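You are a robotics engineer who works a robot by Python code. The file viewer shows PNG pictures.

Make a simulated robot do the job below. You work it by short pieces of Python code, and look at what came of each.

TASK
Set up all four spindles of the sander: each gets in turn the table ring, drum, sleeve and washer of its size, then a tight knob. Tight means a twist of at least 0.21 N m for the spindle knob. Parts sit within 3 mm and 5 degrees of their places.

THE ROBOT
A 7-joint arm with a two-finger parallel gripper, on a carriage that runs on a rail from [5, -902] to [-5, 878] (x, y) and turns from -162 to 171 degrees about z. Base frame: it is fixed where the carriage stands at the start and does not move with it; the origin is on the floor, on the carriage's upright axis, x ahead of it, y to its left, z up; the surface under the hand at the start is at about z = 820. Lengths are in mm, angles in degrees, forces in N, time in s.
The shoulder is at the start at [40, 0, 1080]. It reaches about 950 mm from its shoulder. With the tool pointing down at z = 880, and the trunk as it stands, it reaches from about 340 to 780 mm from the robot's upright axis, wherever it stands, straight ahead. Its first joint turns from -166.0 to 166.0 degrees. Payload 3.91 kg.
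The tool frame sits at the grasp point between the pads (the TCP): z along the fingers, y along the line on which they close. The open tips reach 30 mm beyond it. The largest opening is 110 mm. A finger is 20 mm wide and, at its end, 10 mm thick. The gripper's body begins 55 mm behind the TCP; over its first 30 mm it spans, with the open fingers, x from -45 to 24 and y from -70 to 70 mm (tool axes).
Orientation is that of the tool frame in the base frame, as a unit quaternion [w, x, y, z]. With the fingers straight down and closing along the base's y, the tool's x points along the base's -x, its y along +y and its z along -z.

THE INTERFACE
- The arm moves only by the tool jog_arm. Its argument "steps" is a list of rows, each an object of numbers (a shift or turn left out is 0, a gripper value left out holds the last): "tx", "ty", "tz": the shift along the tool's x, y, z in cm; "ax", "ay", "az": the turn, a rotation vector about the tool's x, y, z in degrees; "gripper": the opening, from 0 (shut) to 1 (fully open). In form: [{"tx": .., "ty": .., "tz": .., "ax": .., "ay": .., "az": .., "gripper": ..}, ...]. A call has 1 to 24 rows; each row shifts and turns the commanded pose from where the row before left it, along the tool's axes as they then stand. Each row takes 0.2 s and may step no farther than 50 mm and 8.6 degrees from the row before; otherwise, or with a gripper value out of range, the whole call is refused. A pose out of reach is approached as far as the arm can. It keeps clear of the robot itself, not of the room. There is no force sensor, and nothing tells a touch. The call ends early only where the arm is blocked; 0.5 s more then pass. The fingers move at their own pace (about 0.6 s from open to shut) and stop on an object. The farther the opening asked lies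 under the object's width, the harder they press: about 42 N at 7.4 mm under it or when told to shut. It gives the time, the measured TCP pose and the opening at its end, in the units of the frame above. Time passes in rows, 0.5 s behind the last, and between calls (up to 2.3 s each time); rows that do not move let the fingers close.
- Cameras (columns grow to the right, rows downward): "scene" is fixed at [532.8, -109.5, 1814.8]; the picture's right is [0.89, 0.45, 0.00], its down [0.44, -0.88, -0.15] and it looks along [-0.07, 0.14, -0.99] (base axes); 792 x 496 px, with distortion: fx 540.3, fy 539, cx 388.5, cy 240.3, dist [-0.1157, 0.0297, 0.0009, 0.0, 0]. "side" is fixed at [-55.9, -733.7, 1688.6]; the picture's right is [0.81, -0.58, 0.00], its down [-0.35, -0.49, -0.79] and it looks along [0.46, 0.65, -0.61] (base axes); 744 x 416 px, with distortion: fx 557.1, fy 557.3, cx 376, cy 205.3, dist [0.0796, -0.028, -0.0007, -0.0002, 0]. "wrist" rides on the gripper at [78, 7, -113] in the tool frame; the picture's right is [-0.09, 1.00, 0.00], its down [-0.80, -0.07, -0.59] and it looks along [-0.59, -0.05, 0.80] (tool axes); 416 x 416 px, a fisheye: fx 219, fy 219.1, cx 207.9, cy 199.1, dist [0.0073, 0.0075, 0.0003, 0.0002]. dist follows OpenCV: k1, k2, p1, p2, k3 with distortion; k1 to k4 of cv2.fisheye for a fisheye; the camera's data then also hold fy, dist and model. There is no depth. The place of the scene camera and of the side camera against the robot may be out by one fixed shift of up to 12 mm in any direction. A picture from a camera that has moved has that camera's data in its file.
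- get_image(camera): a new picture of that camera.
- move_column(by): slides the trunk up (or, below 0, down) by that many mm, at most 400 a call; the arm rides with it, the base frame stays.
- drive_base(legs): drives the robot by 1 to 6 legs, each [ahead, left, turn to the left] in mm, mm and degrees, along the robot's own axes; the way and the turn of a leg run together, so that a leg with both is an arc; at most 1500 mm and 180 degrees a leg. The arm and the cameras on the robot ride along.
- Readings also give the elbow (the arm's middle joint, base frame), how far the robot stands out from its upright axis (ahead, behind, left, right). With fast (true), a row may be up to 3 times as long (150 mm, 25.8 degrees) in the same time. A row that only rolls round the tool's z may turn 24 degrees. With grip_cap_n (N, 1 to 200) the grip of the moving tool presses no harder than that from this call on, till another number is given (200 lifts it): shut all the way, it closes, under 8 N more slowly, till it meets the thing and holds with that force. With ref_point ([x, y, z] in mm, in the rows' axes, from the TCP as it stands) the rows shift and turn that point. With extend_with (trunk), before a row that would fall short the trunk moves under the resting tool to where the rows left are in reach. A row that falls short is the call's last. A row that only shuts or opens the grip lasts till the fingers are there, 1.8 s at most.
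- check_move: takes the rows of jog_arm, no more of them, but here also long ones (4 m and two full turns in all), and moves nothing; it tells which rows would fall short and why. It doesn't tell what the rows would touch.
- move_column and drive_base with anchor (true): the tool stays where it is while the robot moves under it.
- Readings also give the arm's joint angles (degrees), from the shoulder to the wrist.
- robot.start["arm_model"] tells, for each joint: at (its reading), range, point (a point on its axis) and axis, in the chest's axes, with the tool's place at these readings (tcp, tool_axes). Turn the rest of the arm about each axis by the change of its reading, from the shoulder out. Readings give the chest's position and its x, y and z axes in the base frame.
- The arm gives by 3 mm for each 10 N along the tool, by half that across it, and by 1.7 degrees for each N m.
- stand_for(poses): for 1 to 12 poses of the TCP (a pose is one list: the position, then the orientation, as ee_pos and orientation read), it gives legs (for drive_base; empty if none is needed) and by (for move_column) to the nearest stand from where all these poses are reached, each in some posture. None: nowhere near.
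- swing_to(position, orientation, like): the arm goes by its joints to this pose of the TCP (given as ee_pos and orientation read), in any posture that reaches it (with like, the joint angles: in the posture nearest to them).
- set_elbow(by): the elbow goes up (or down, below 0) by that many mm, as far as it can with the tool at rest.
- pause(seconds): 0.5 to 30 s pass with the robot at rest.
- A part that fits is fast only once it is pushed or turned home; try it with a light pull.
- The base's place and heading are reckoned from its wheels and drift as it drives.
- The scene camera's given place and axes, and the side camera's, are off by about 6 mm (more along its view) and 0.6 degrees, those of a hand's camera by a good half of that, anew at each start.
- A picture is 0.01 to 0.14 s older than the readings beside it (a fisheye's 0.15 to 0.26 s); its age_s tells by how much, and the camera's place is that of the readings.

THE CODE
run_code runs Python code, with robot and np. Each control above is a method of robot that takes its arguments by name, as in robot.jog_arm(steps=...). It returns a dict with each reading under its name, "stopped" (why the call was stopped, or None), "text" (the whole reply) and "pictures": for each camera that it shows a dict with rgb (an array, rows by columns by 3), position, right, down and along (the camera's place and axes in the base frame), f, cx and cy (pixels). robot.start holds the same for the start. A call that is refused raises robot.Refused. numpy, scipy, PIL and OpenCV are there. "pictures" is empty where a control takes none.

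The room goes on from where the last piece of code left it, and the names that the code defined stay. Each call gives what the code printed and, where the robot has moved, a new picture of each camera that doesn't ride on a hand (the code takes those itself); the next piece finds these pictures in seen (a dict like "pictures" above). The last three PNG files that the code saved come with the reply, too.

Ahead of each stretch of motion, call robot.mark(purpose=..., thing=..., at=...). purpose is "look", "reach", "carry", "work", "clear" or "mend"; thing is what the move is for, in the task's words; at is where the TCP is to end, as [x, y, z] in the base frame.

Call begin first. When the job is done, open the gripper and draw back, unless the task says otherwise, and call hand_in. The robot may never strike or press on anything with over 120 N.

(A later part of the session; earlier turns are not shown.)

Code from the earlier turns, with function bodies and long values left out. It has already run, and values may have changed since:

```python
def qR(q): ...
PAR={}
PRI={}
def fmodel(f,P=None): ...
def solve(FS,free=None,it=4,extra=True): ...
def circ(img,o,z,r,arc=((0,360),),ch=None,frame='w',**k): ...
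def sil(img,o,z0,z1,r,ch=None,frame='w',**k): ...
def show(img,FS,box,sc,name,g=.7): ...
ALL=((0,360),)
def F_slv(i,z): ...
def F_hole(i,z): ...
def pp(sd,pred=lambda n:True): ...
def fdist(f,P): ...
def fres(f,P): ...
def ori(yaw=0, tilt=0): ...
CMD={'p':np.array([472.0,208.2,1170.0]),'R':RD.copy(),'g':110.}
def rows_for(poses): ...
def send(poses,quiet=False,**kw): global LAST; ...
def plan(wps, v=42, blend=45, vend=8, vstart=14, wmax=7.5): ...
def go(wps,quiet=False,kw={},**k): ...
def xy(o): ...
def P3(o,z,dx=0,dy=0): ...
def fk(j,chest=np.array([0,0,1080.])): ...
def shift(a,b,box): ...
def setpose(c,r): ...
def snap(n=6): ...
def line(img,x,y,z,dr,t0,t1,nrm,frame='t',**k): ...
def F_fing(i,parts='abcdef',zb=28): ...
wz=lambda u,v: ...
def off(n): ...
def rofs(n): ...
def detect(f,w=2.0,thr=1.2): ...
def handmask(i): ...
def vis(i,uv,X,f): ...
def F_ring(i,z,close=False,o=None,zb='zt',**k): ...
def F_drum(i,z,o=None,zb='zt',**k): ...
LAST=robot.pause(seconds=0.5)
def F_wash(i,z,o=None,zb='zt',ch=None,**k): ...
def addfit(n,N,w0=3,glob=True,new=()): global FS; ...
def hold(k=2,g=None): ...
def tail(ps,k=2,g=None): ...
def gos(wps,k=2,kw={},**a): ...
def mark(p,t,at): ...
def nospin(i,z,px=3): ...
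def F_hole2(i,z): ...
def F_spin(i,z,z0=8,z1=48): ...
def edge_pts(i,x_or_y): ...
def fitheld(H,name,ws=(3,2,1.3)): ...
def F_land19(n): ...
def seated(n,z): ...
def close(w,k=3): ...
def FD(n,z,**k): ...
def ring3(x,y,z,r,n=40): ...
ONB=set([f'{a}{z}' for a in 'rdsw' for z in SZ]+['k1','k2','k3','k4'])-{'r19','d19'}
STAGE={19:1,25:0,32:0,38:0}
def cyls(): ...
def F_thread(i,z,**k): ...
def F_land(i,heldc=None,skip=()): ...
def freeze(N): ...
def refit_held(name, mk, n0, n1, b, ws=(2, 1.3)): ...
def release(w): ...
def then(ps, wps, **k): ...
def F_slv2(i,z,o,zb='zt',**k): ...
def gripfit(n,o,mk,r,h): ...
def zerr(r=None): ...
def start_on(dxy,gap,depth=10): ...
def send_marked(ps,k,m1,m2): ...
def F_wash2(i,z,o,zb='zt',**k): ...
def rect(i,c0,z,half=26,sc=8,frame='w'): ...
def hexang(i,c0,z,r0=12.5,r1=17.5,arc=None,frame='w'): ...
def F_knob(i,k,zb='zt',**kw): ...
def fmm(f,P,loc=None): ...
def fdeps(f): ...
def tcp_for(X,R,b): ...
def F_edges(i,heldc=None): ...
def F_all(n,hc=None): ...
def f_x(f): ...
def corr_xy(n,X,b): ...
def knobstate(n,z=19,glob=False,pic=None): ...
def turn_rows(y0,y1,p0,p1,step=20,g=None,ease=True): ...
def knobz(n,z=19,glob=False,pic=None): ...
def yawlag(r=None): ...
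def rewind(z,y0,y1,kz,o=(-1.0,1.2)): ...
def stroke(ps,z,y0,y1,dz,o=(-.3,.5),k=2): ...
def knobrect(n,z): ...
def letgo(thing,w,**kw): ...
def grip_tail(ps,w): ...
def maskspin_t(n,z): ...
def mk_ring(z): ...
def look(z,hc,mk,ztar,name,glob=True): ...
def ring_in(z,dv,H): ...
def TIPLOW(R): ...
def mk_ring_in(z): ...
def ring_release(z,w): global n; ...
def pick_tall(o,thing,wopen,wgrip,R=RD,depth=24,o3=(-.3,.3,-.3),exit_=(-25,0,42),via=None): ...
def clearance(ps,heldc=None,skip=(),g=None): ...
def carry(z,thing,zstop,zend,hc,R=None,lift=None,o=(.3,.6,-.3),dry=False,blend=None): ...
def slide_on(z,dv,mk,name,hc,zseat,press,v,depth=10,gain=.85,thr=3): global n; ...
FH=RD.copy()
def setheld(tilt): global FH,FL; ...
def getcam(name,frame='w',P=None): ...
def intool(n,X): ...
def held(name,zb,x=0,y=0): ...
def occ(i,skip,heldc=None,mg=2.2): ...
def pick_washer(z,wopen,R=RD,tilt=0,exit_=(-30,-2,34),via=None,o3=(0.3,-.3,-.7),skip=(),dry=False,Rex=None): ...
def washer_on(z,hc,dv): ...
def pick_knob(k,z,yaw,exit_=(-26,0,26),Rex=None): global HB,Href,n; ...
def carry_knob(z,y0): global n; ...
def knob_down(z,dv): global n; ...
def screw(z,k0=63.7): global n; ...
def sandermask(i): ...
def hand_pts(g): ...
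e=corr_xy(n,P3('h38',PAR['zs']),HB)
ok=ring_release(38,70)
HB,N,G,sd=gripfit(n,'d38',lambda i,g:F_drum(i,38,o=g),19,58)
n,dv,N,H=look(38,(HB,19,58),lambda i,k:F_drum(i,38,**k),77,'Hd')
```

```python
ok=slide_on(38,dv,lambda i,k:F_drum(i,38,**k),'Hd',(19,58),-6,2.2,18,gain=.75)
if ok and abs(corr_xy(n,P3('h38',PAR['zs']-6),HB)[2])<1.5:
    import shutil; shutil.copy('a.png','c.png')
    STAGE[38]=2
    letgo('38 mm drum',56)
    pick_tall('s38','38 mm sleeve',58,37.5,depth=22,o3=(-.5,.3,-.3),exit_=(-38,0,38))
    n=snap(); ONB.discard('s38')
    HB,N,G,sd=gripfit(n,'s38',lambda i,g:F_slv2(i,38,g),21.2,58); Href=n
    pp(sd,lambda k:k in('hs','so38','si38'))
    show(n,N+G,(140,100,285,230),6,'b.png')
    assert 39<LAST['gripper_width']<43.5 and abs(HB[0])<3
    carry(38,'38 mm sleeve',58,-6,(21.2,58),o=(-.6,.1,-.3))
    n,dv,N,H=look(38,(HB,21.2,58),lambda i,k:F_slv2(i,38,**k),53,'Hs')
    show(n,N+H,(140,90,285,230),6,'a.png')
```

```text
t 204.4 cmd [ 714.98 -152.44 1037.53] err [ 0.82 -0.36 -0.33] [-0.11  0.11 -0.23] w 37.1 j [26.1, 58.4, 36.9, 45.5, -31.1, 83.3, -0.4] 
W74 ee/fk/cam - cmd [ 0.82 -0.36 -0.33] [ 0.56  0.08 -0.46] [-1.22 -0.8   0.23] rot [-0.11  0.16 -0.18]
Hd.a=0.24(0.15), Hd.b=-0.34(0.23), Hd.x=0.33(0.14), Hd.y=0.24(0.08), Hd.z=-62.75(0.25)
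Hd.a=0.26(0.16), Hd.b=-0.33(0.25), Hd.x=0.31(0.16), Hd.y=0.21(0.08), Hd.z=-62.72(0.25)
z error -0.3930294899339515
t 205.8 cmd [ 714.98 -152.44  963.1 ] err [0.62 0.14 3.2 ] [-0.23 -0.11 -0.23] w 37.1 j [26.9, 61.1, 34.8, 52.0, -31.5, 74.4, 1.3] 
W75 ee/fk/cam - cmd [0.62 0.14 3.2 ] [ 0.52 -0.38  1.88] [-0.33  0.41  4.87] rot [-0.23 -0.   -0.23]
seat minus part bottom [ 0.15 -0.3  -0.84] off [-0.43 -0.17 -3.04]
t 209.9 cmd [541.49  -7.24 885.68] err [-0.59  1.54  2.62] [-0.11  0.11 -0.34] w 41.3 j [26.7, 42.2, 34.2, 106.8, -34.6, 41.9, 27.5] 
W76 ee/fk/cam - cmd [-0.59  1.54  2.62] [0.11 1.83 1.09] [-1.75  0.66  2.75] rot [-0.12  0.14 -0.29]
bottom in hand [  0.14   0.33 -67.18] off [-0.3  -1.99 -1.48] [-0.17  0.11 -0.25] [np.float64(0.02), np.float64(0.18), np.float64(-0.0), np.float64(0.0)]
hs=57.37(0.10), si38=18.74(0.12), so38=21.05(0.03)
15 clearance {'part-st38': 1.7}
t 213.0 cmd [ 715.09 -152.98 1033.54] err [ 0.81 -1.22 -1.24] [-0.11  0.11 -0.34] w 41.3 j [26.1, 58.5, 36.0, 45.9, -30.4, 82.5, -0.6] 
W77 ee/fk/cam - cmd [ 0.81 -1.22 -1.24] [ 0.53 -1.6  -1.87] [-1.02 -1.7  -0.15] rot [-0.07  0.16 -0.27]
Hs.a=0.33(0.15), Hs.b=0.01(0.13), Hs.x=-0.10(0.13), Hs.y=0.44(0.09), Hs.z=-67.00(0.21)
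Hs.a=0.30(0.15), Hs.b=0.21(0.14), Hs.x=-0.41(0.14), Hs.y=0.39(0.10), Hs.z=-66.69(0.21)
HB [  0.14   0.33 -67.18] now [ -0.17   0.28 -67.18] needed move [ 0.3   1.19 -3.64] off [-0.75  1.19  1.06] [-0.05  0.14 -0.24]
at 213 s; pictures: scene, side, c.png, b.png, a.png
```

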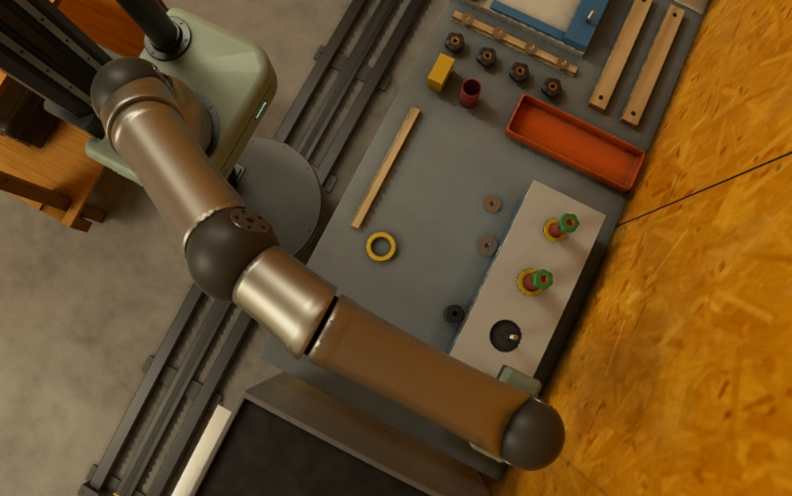

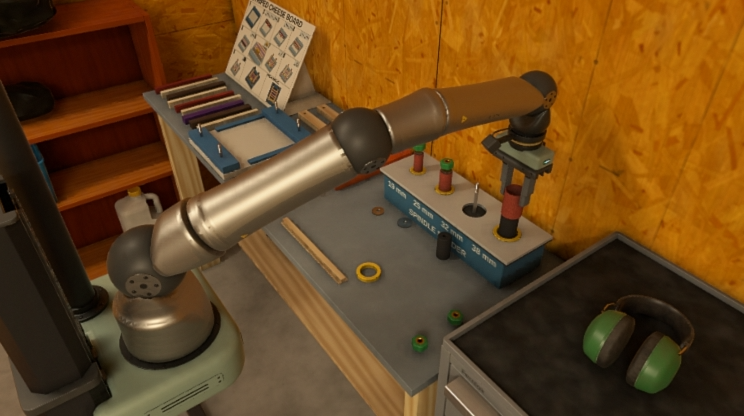

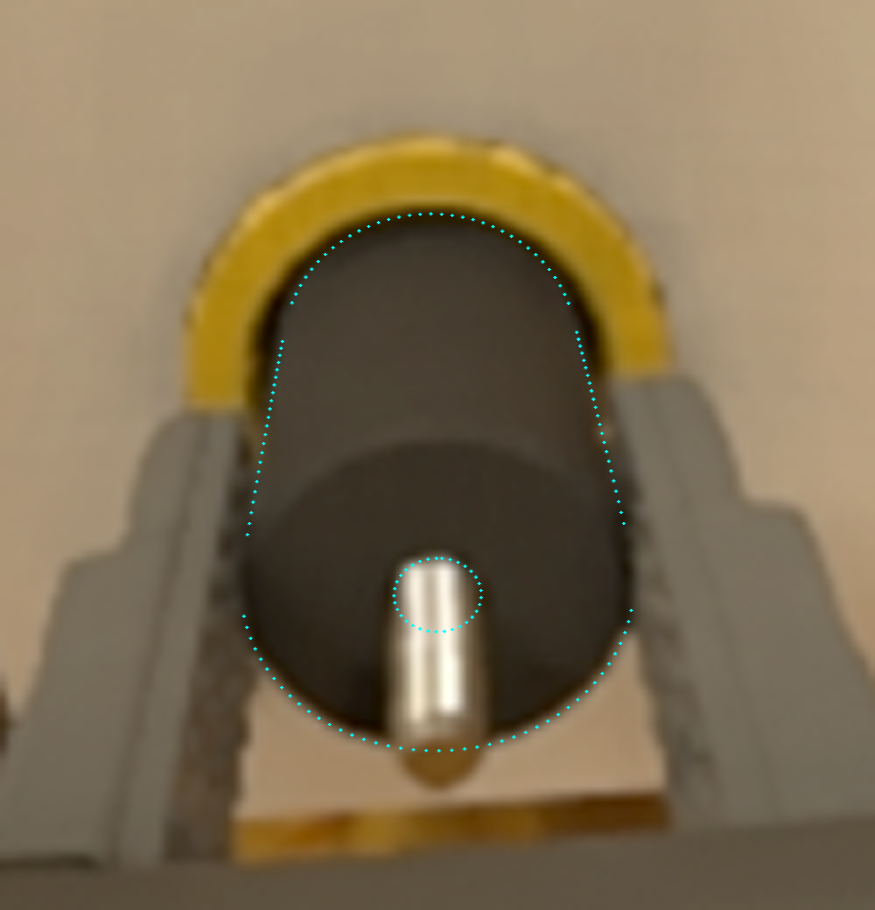

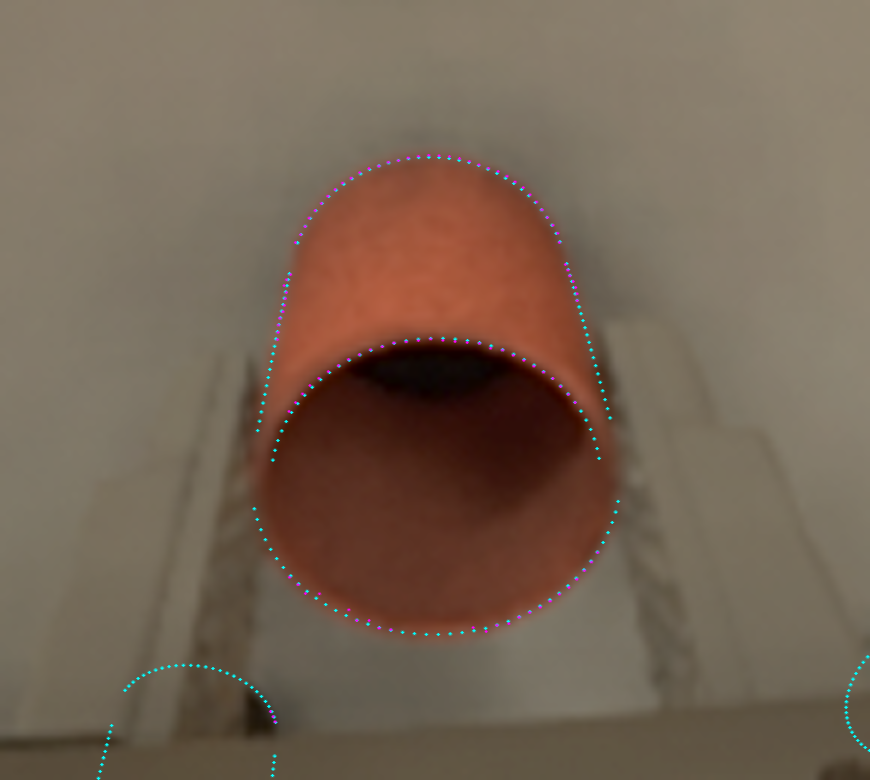

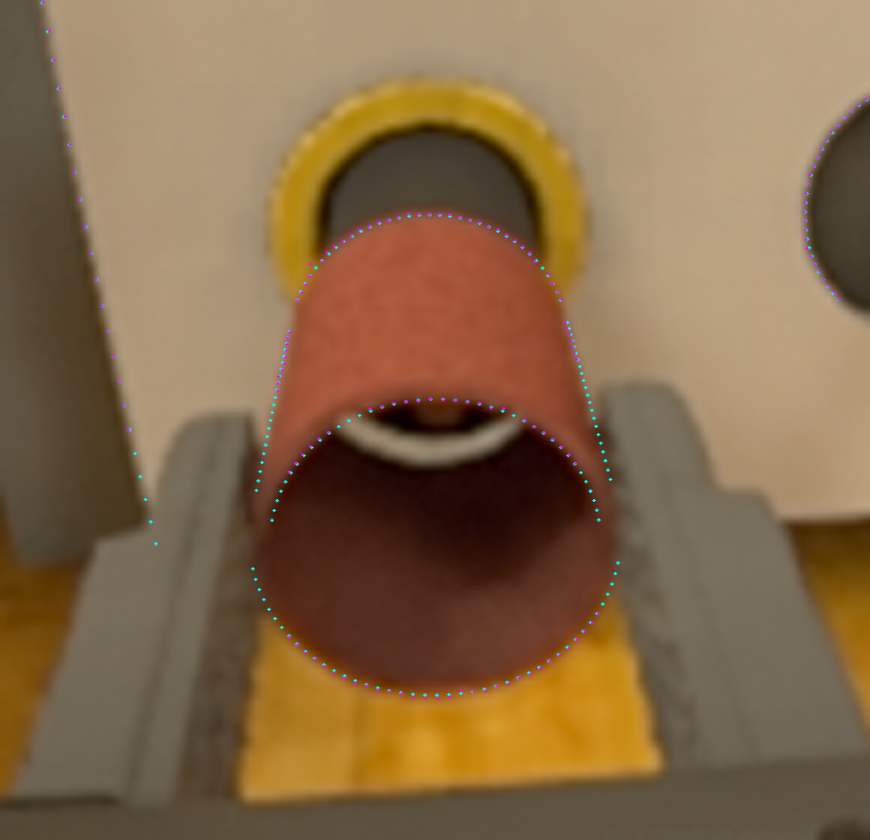

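```python
ok=slide_on(38,dv,lambda i,k:F_slv2(i,38,**k),'Hs',(21.2,58),-6,2.2,14,depth=9,gain=.72)
print(xy('w38'),PAR['rw38'],PAR['sd.xf'])
```

```text
t 214.1 cmd [ 715.31 -152.12 1020.9 ] err [1.09 0.82 0.2 ] [-0.11  0.11 -0.34] w 41.3 j [26.1, 58.7, 35.7, 47.4, -30.5, 80.9, 0.0] 
W78 ee/fk/cam - cmd [1.09 0.82 0.2 ] [ 0.56  0.36 -0.48] [-1.04  0.69  0.95] rot [-0.17  0.12 -0.25]
Hs.a=0.30(0.15), Hs.b=0.21(0.14), Hs.x=-0.41(0.14), Hs.y=0.39(0.10), Hs.z=-66.69(0.21)
Hs.a=0.13(0.15), Hs.b=0.21(0.13), Hs.x=-0.43(0.13), Hs.y=0.18(0.09), Hs.z=-66.62(0.21)
z error -0.14013255252416457
t 215.6 cmd [ 715.31 -152.12  967.64] err [1.19 0.42 1.96] [-0.11  0.23 -0.34] w 41.3 j [27.4, 61.4, 36.6, 51.4, -32.8, 75.6, 1.7] 
W79 ee/fk/cam - cmd [1.19 0.42 1.96] [ 0.16 -0.2   1.69] [-1.91 -0.09  2.11] rot [-0.07  0.26 -0.3 ]
seat minus part bottom [ 0.74 -0.92 -0.33] off [ 0.12 -0.06 -2.53]
[628.46  86.38] 18.88259560630142 644.6414783320829
at 216 s; pictures: scene, side, a.png
```

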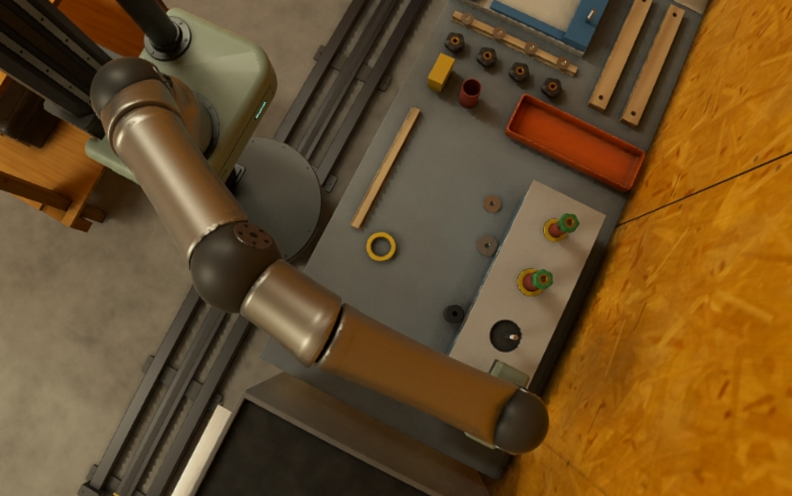

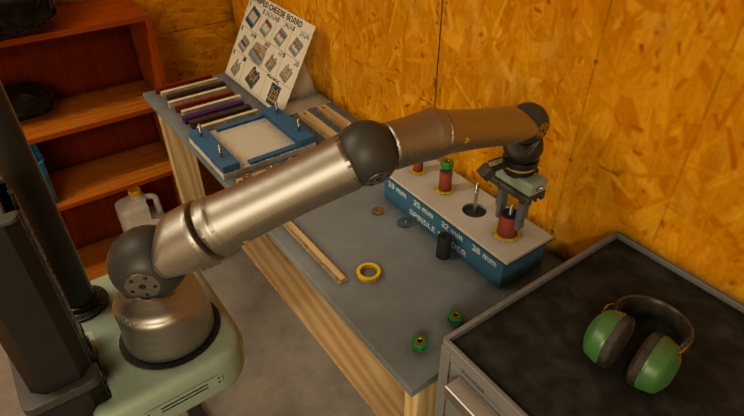

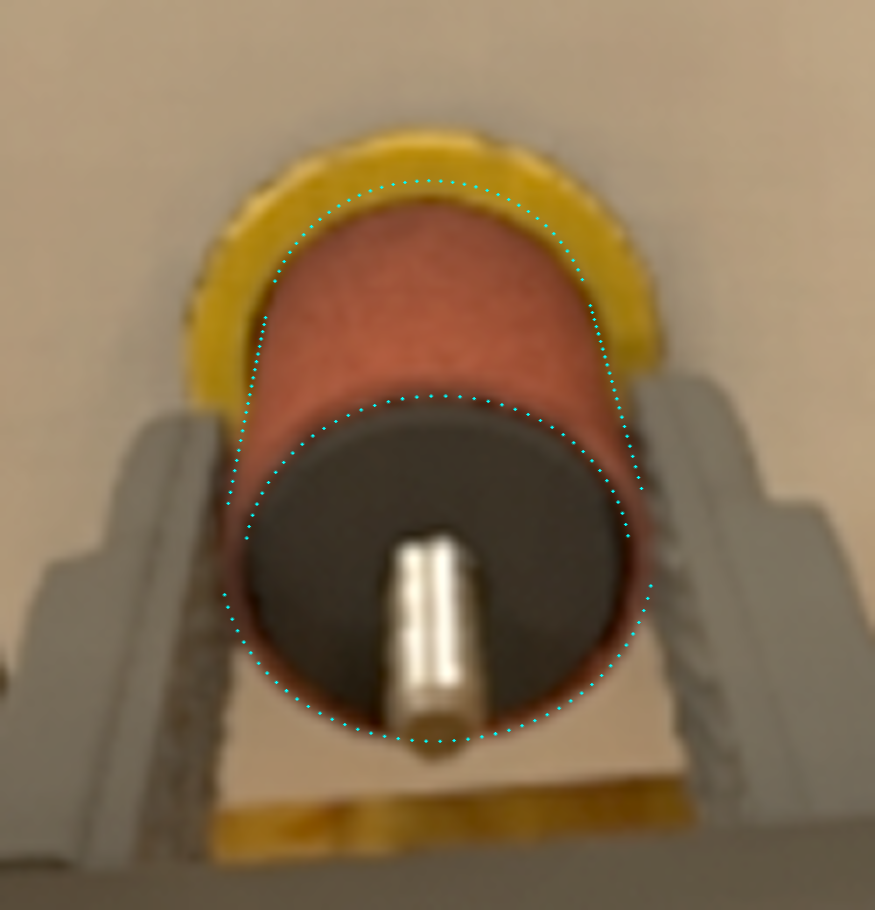

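```python
STAGE[38]=3
letgo('38 mm sleeve',58)
def hand_pts(g):
    h=g/2; P=[]
    for sg in(-1,1):
        for z,th in ((30,10),(20,10),(8,14),(-10,15),(-30,17),(-40,17),(-50,18)):
            for x in(-10,0,10): P+=[[x,sg*h,z],[x,sg*(h+th),z]]
    for x in (-24,-12,0,24):
        for y in np.linspace(-66,66,15): P+=[[x,y,-55],[x,y,-85]]
    for x in(-45,-40,-35,-30):
        for y in(-18,0,18): P+=[[x,y,-60],[x,y,-85]]
    for x in(73,103):
        for y in(-8,22): P+=[[x,y,-100],[x,y,-140]]
    return np.array(P,float)
setheld(12); R=ori(0,12); ax=R[:,2]
t=P3('w38',PAR['zt']+10*np.sin(np.radians(12)),dx=4.4)-30*ax+np.array([-.7,-.5,-1.2])
ps=tail(plan([(CMD['p']+[-46,0,36],ori(0,1),54),(t-ax*125+[-6,-4,0],R,50),(t-ax*25+[-2,0,0],R,50),(t,R,50)],blend=[26,55,10],vend=2.5),2)
print(len(ps),clearance(ps,skip=['w38','sp38','st38']))
mark('reach','38 mm washer',t); send(ps)
n=snap(); N=F_land(n,skip=['w38']); 
Wf=[circ(n,'w38',('zt','hw'),'rw38',ALL,None,sd=.35),circ(n,'w38',('zt','hw'),'rwb',((-90,90),),'-Y')]
W2=[circ(n,'w32',('zt','hw'),'rwb',((-90,90),),'-Y')]
addfit(n,N+Wf,2.5,glob=False)
print('washer in hand',intool(n,P3('w38',PAR['zt'])),'low corner',FH@np.array([10,0,30.]),'off',off(n),rofs(n))
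show(n,N+Wf,(140,110,285,220),7,'a.png');show(n,N+Wf,(0,0,416,260),3,'b.png');
```

```text
15 {'hand-sander': 5.7}
t 219.6 cmd [625.93  85.88 850.2 ] err [0.57 0.12 0.3 ] [-0.08  0.29 -0.35] w 50.4 j [10.5, 50.2, 27.4, 95.7, -43.5, 32.8, 42.3] 
W80 ee/fk/cam - cmd [0.57 0.12 0.3 ] [ 0.81 -0.1  -0.07] [-1.76 -0.91  0.27] rot [-0.01  0.38 -0.36]
washer in hand [  2.23   1.15 -30.58] low corner [ -3.54   0.   -31.42] off [-0.49  0.67 -0.36] [ 0.08  0.35 -0.51]
at 220 s; pictures: scene, side, a.png, b.png
```

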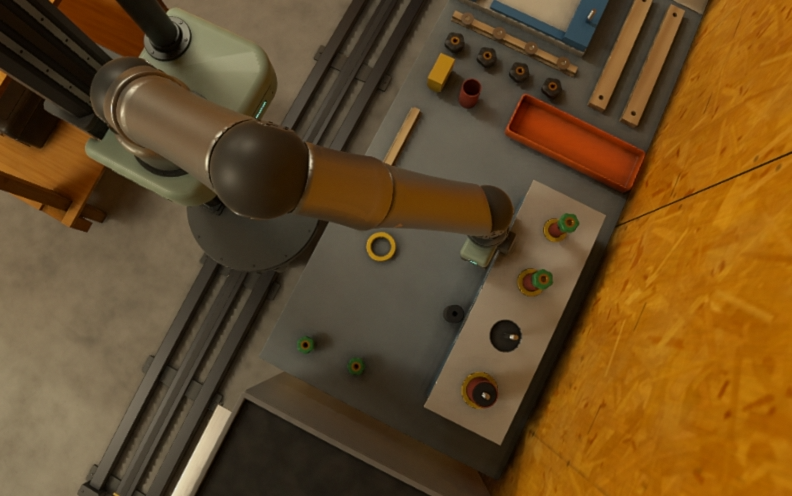

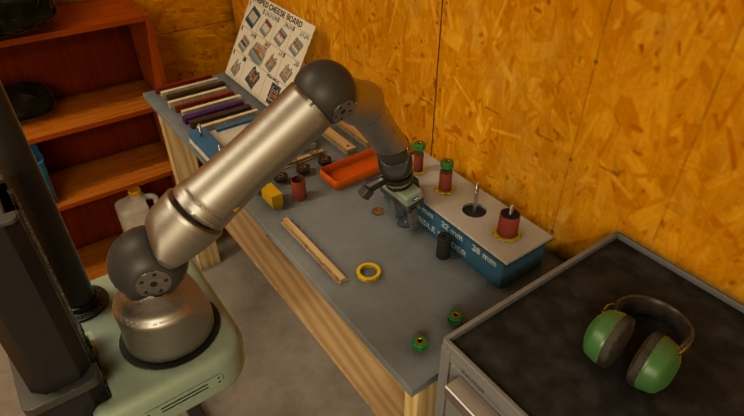

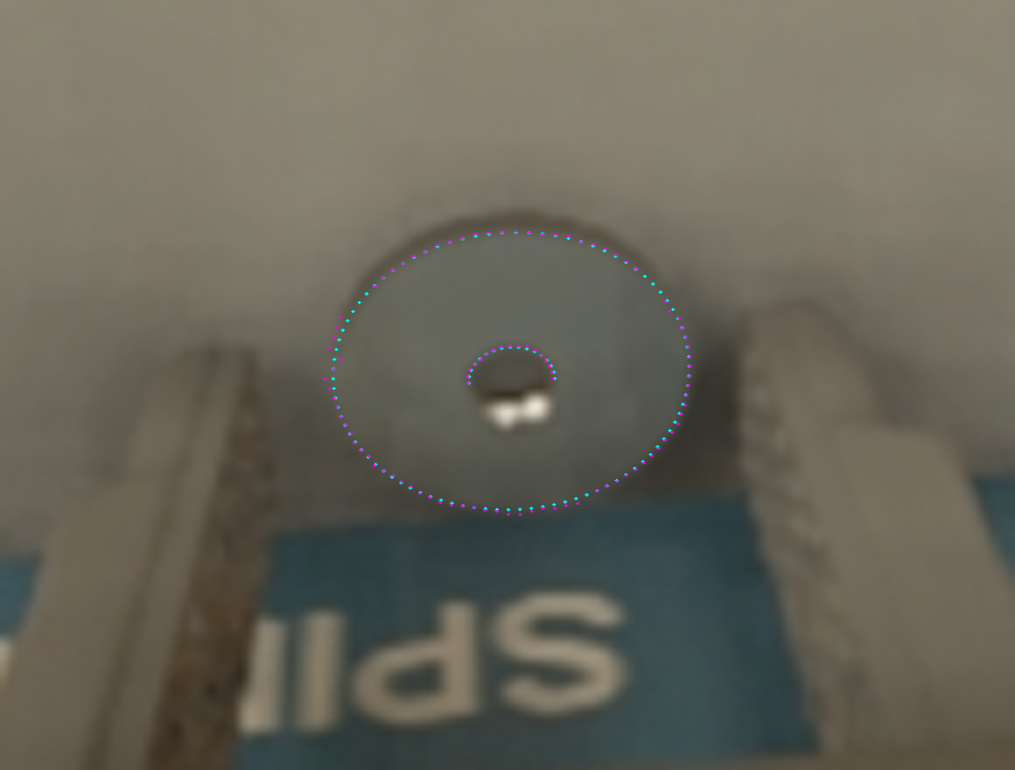

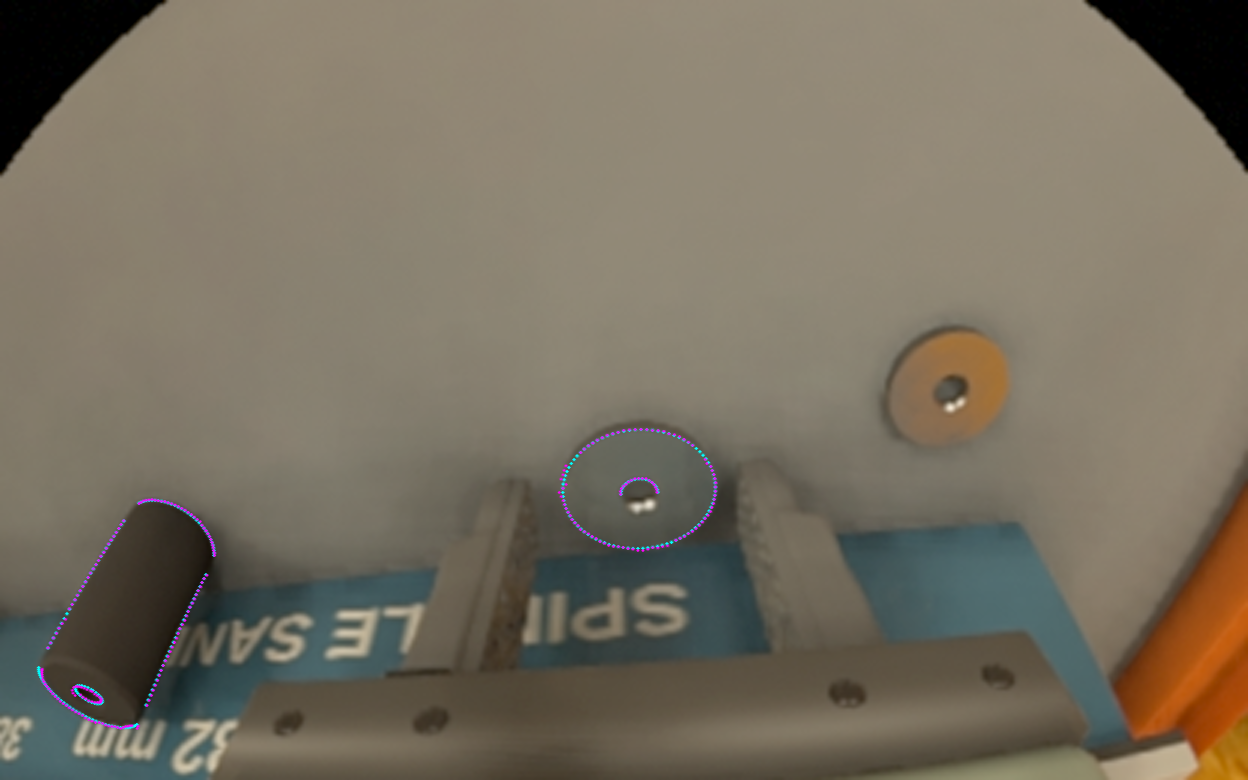

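```python
b0=intool(n,P3('w38',PAR['zt']))
send(hold(1,33.8)+hold(1))
n=snap(); ONB.discard('w38'); Href=n
k=held('Hw',b0[2],b0[0],0); PRI['Hw.z']=(b0[2],.2); k['tilt']=('Hw.a','Hw.b',b0[2]); H=F_wash2(n,38,**k); fitheld(H,'Hw')
HB=np.array([PAR['Hw.x'],PAR['Hw.y'],PAR['Hw.z']])
show(n,H,(140,110,285,220),7,'a.png');
```

```text
t 220.4 cmd [625.93  85.88 850.2 ] err [0.47 0.12 0.4 ] [ 0.16 -0.17 -0.44] w 36.4 j [10.3, 49.9, 27.0, 96.1, -43.8, 32.0, 42.8] 
W81 ee/fk/cam - cmd [0.47 0.12 0.4 ] [ 1.11 -0.34  0.37] [-1.05  0.11  1.01] rot [ 0.11 -0.13 -0.42]
Hw.a=-0.09(0.72), Hw.b=-0.43(0.51), Hw.x=2.71(0.19), Hw.y=0.20(0.11), Hw.z=-30.58(0.20)
at 220 s; pictures: scene, side, a.png
```

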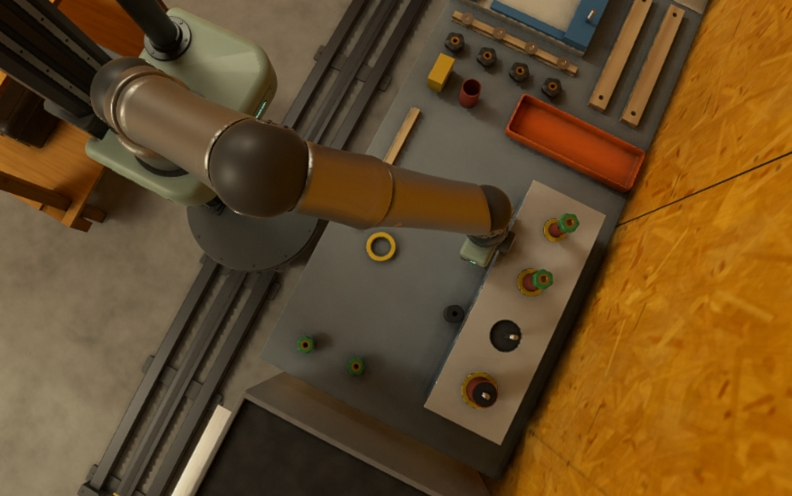

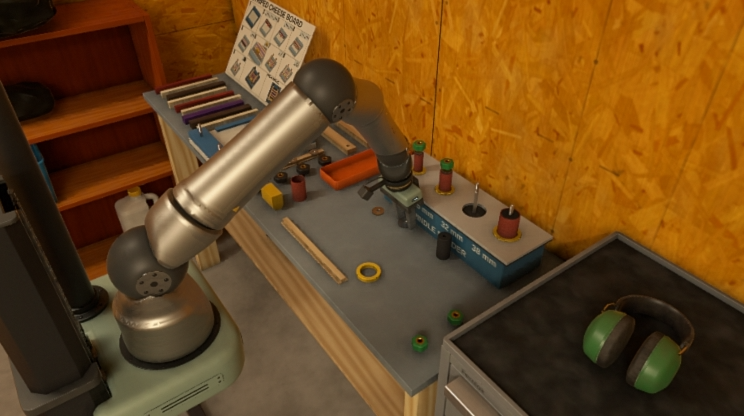

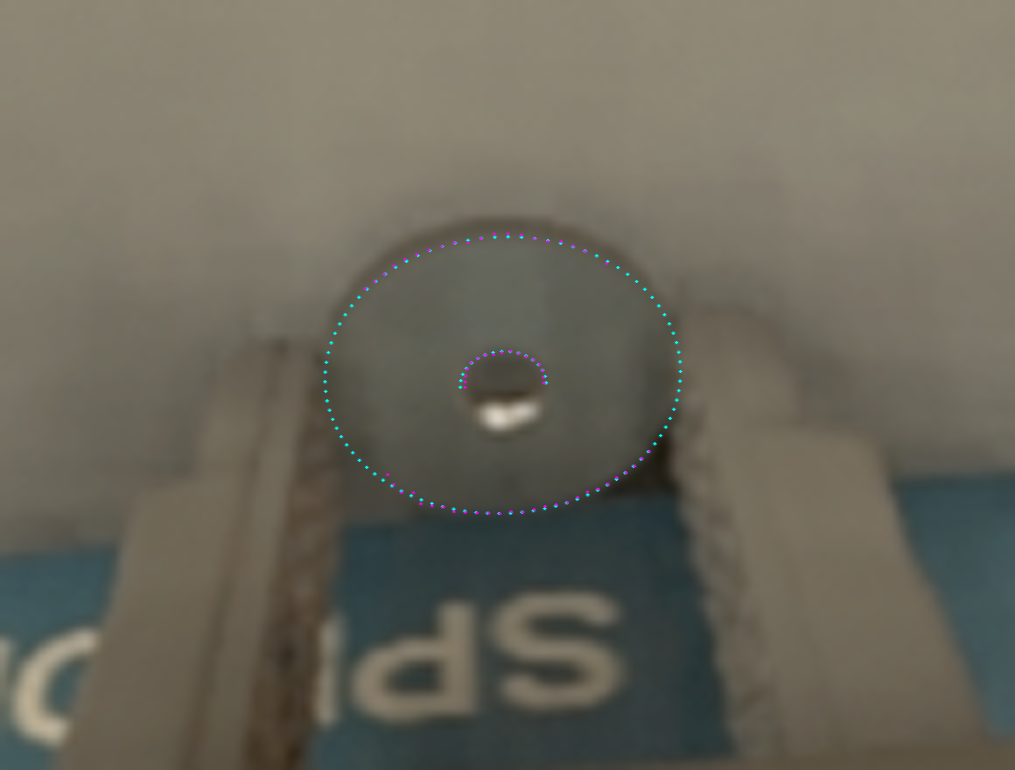

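```python
lift=[(CMD['p']+[-16,0,34],),(CMD['p']+[-20,-10,172],)]
carry(38,'38 mm washer',81,54,(19,3),lift=lift,blend=[18,65,22],o=(-.7,.3,-.3))
n,dv,N,H=look(38,(HB,19,3),lambda i,k:F_wash2(i,38,**k),77,'Hw')
show(n,N+H,(140,80,285,215),7,'a.png');
```

```text
16 clearance {'hand-sander': 8.8, 'part-sander': 13.8}
t 223.7 cmd [ 712.42 -152.66 1019.94] err [ 0.78 -2.24  0.46] [ 0.28 -0.06 -0.43] w 36.4 j [33.1, 51.3, 38.1, 65.2, -30.7, 60.7, 3.4] 
W82 ee/fk/cam - cmd [ 0.78 -2.24  0.46] [ 1.5  -1.06 -2.59] [-0.25 -1.88 -0.06] rot [ 0.26 -0.03 -0.39]
Hw.a=-0.08(0.72), Hw.b=-0.39(0.53), Hw.x=2.72(0.26), Hw.y=0.21(0.11), Hw.z=-30.59(0.30)
Hw.a=-0.92(0.74), Hw.b=-1.03(0.59), Hw.x=2.37(0.26), Hw.y=0.43(0.14), Hw.z=-30.55(0.30)
HB [  2.71   0.2  -30.58] now [  2.36   0.42 -30.58] needed move [-0.26  0.61 -2.75] off [-1.28  1.27  0.97] [ 0.29 -0.05 -0.32]
at 224 s; pictures: scene, side, a.png
```

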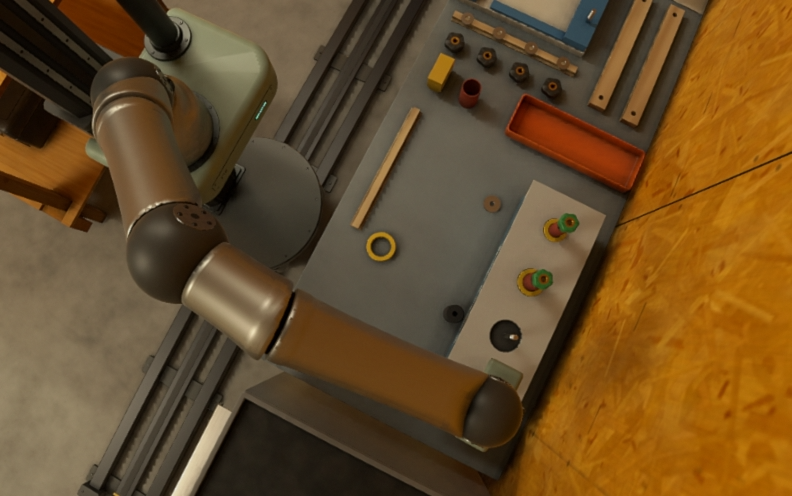

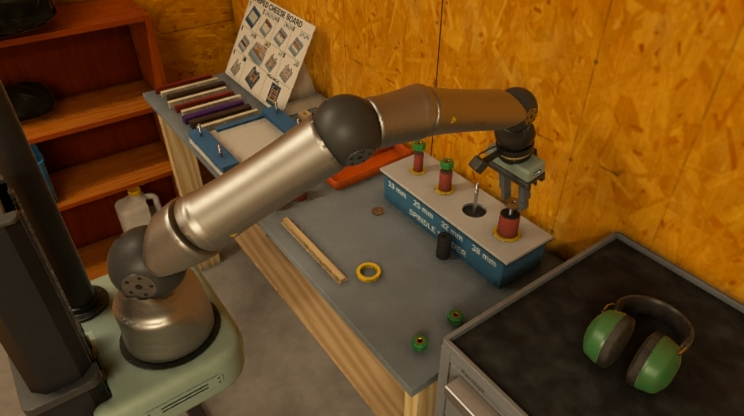

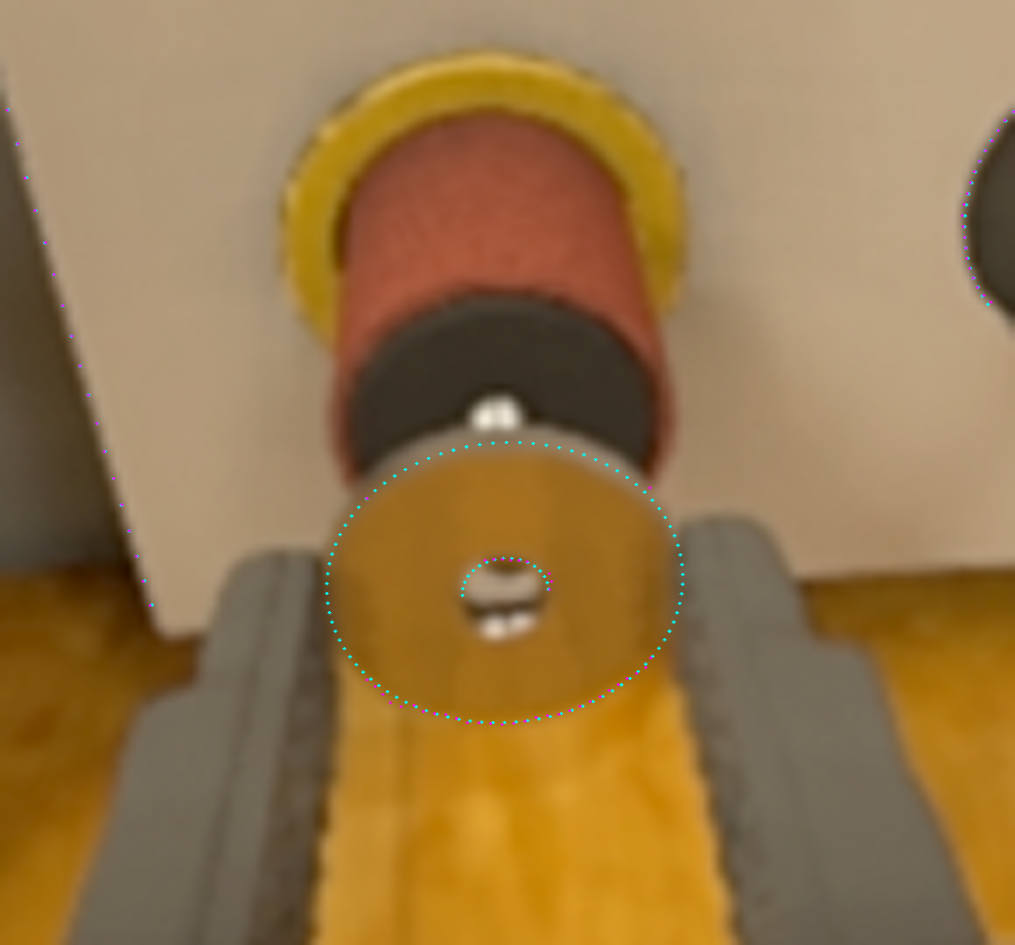

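```python
dv[0]-=.1
ok=washer_on(38,(19,3),dv)
```

```text
t 224.8 cmd [ 712.11 -152.14 1009.19] err [-0.21  0.14  0.51] [ 0.28 -0.17 -0.43] w 36.4 j [33.1, 51.4, 37.7, 66.4, -31.0, 59.2, 3.9] 
W83 ee/fk/cam - cmd [-0.21  0.14  0.51] [ 1.05 -0.75 -0.37] [-0.67 -0.05  1.37] rot [ 0.18 -0.19 -0.4 ]
Hw.a=-0.24(0.75), Hw.b=0.35(0.55), Hw.x=2.78(0.28), Hw.y=-0.03(0.21), Hw.z=-30.57(0.30)
Hw.a=-0.20(0.87), Hw.b=0.30(0.55), Hw.x=2.84(0.29), Hw.y=-0.16(0.26), Hw.z=-30.58(0.30)
z error 0.07265003926363534
t 225.8 cmd [ 712.11 -152.14  992.92] err [ 2.29 -0.06  0.98] [ 0.04 -0.05 -0.34] w 36.4 j [33.3, 52.9, 38.4, 66.6, -32.8, 58.5, 4.8] 
W84 ee/fk/cam - cmd [ 2.29 -0.06  0.98] [ 2.32 -0.86  0.29] [-0.02 -0.2   1.8 ] rot [-0.01  0.05 -0.36]
seat minus part bottom [-0.81 -0.72 -0.52] off [-1.84  0.11 -0.82]
at 226 s; pictures: scene, side, a.png
```

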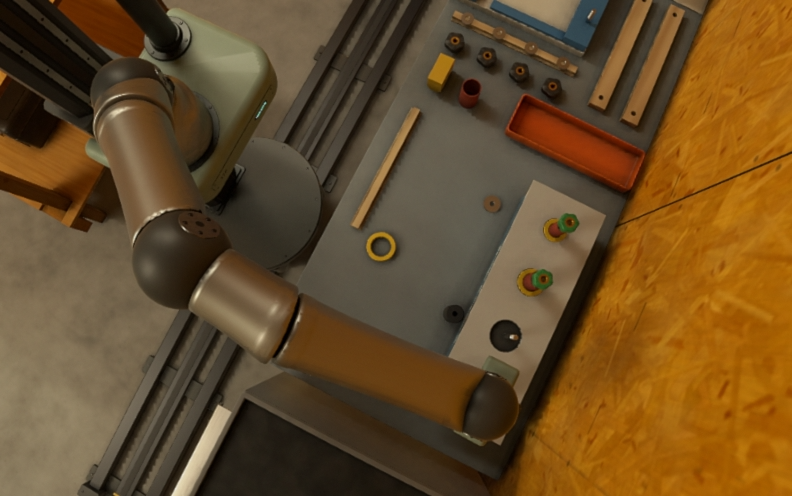

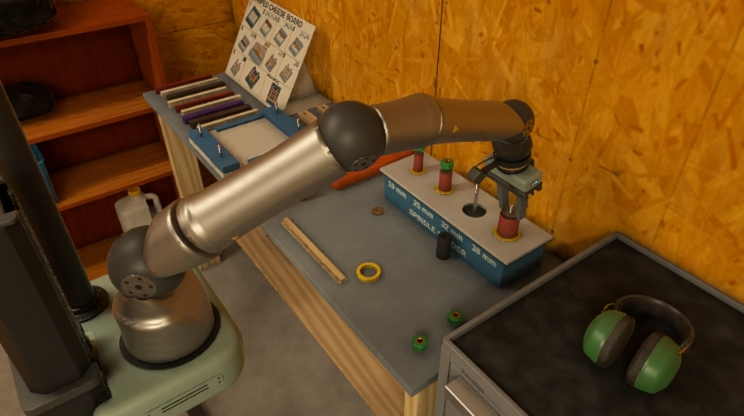

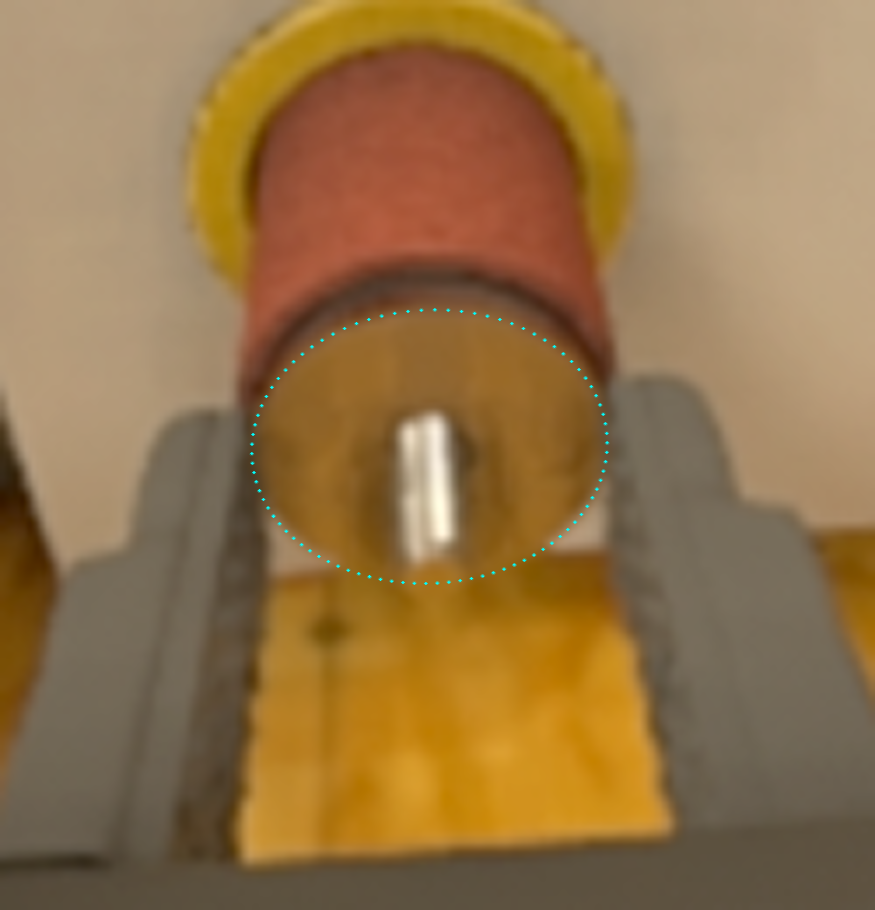

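```python
STAGE[38]=4
letgo('38 mm washer',50); setheld(0)
print(hexang('S0',xy('k4'),PAR['zt']+17),hexang('W49',xy('k4'),PAR['zt']+18.5))
pick_knob('k4',38,25,exit_=(-30,0,26),Rex=ori(2,10))
assert 29<LAST['gripper_width']<31.5 and abs(HB[0])<2.5
dv=carry_knob(38,25); print(LAST['elbow'])
```

```text
(np.float64(24.320732315682363), np.float64(0.9087466791330603)) (np.float64(19.460120225729877), np.float64(1.93693259496396))
{}
t 230.1 cmd [ 515.42 -218.81  855.04] err [2.68 0.81 0.16] [-0.09 -0.14 -0.18] w 29.8 j [52.1, 49.9, 37.6, 102.0, -42.8, 43.2, -16.7] 
W85 ee/fk/cam - cmd [2.68 0.81 0.16] [ 2.25  1.19 -0.57] [1.09 0.92 1.45] rot [-0.04 -0.09 -0.09]
bottom in hand [ -2.58   0.12 -34.81] off [-2.55 -0.94  0.27] [-0.03 -0.12 -0.1 ] [np.float64(0.08)]
Traceback (most recent call last):
  File "code76", line 6, in <module>
    assert 29<LAST['gripper_width']<31.5 and abs(HB[0])<2.5
           ^^^^^^^^^^^^^^^^^^^^^^^^^^^^^^^^^^^^^^^^^^^^^^^^
AssertionError
at 230 s; pictures: scene, side, b.png
```

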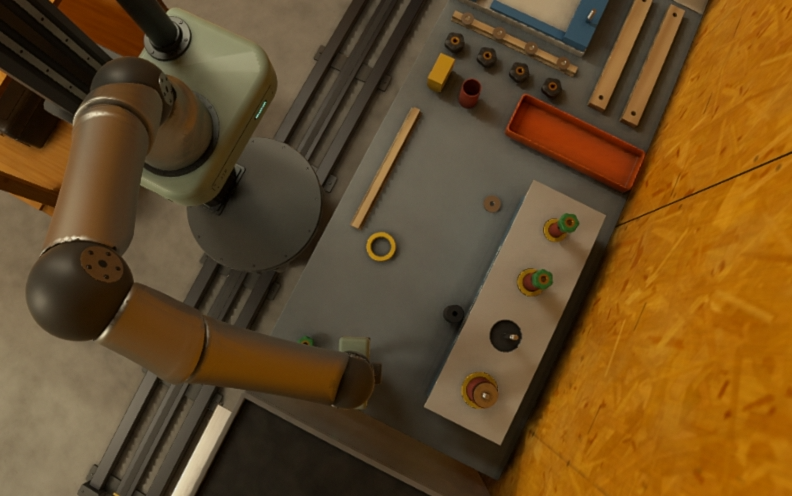

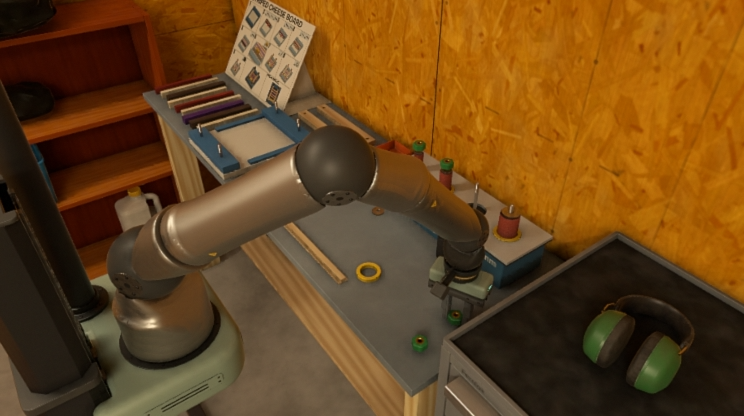

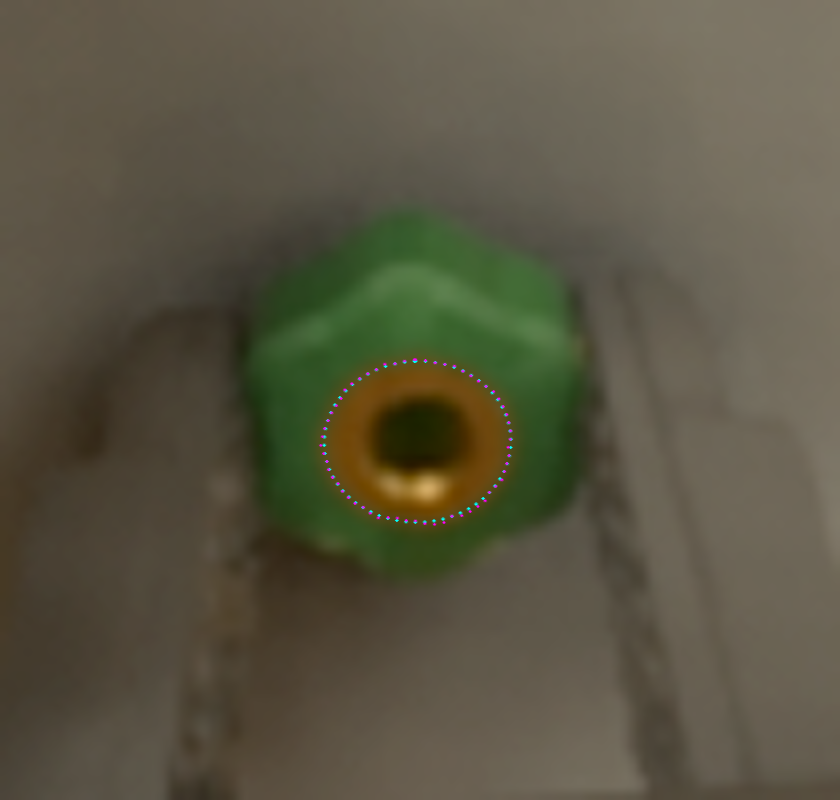

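```python
dv=carry_knob(38,25); print(LAST['elbow'])
```

```text
19 {'part-sp38': 11.9}
t 234.3 cmd [ 713.05 -150.38 1024.16] err [0.65 0.78 0.54] [ 0.08 -0.14 -0.27] w 29.8 j [33.8, 66.2, 63.7, 48.0, -55.2, 88.2, -141.8] 
W86 ee/fk/cam - cmd [0.65 0.78 0.54] [ 1.78  0.57 -0.77] [ 2.8  -0.71  1.01] rot [-0.05 -0.11 -0.18]
Hk.a=0.04(0.82), Hk.b=-0.82(1.55), Hk.x=-2.23(0.65), Hk.y=0.12(0.31), Hk.z=-34.79(0.29)
Hk.a=0.04(0.83), Hk.b=-2.57(1.54), Hk.x=-1.58(0.65), Hk.y=0.03(0.32), Hk.z=-34.73(0.30)
HB [ -2.58   0.12 -34.81] now [ -1.93   0.04 -34.81] needed move [-0.73 -1.6  -3.97] off [-1.79 -0.26 -0.28] [-0.06 -0.07 -0.11]
[-1.25 -1.2  -3.97]
[354.6, -166.5, 1217.5]
at 234 s; pictures: scene, side, a.png
```

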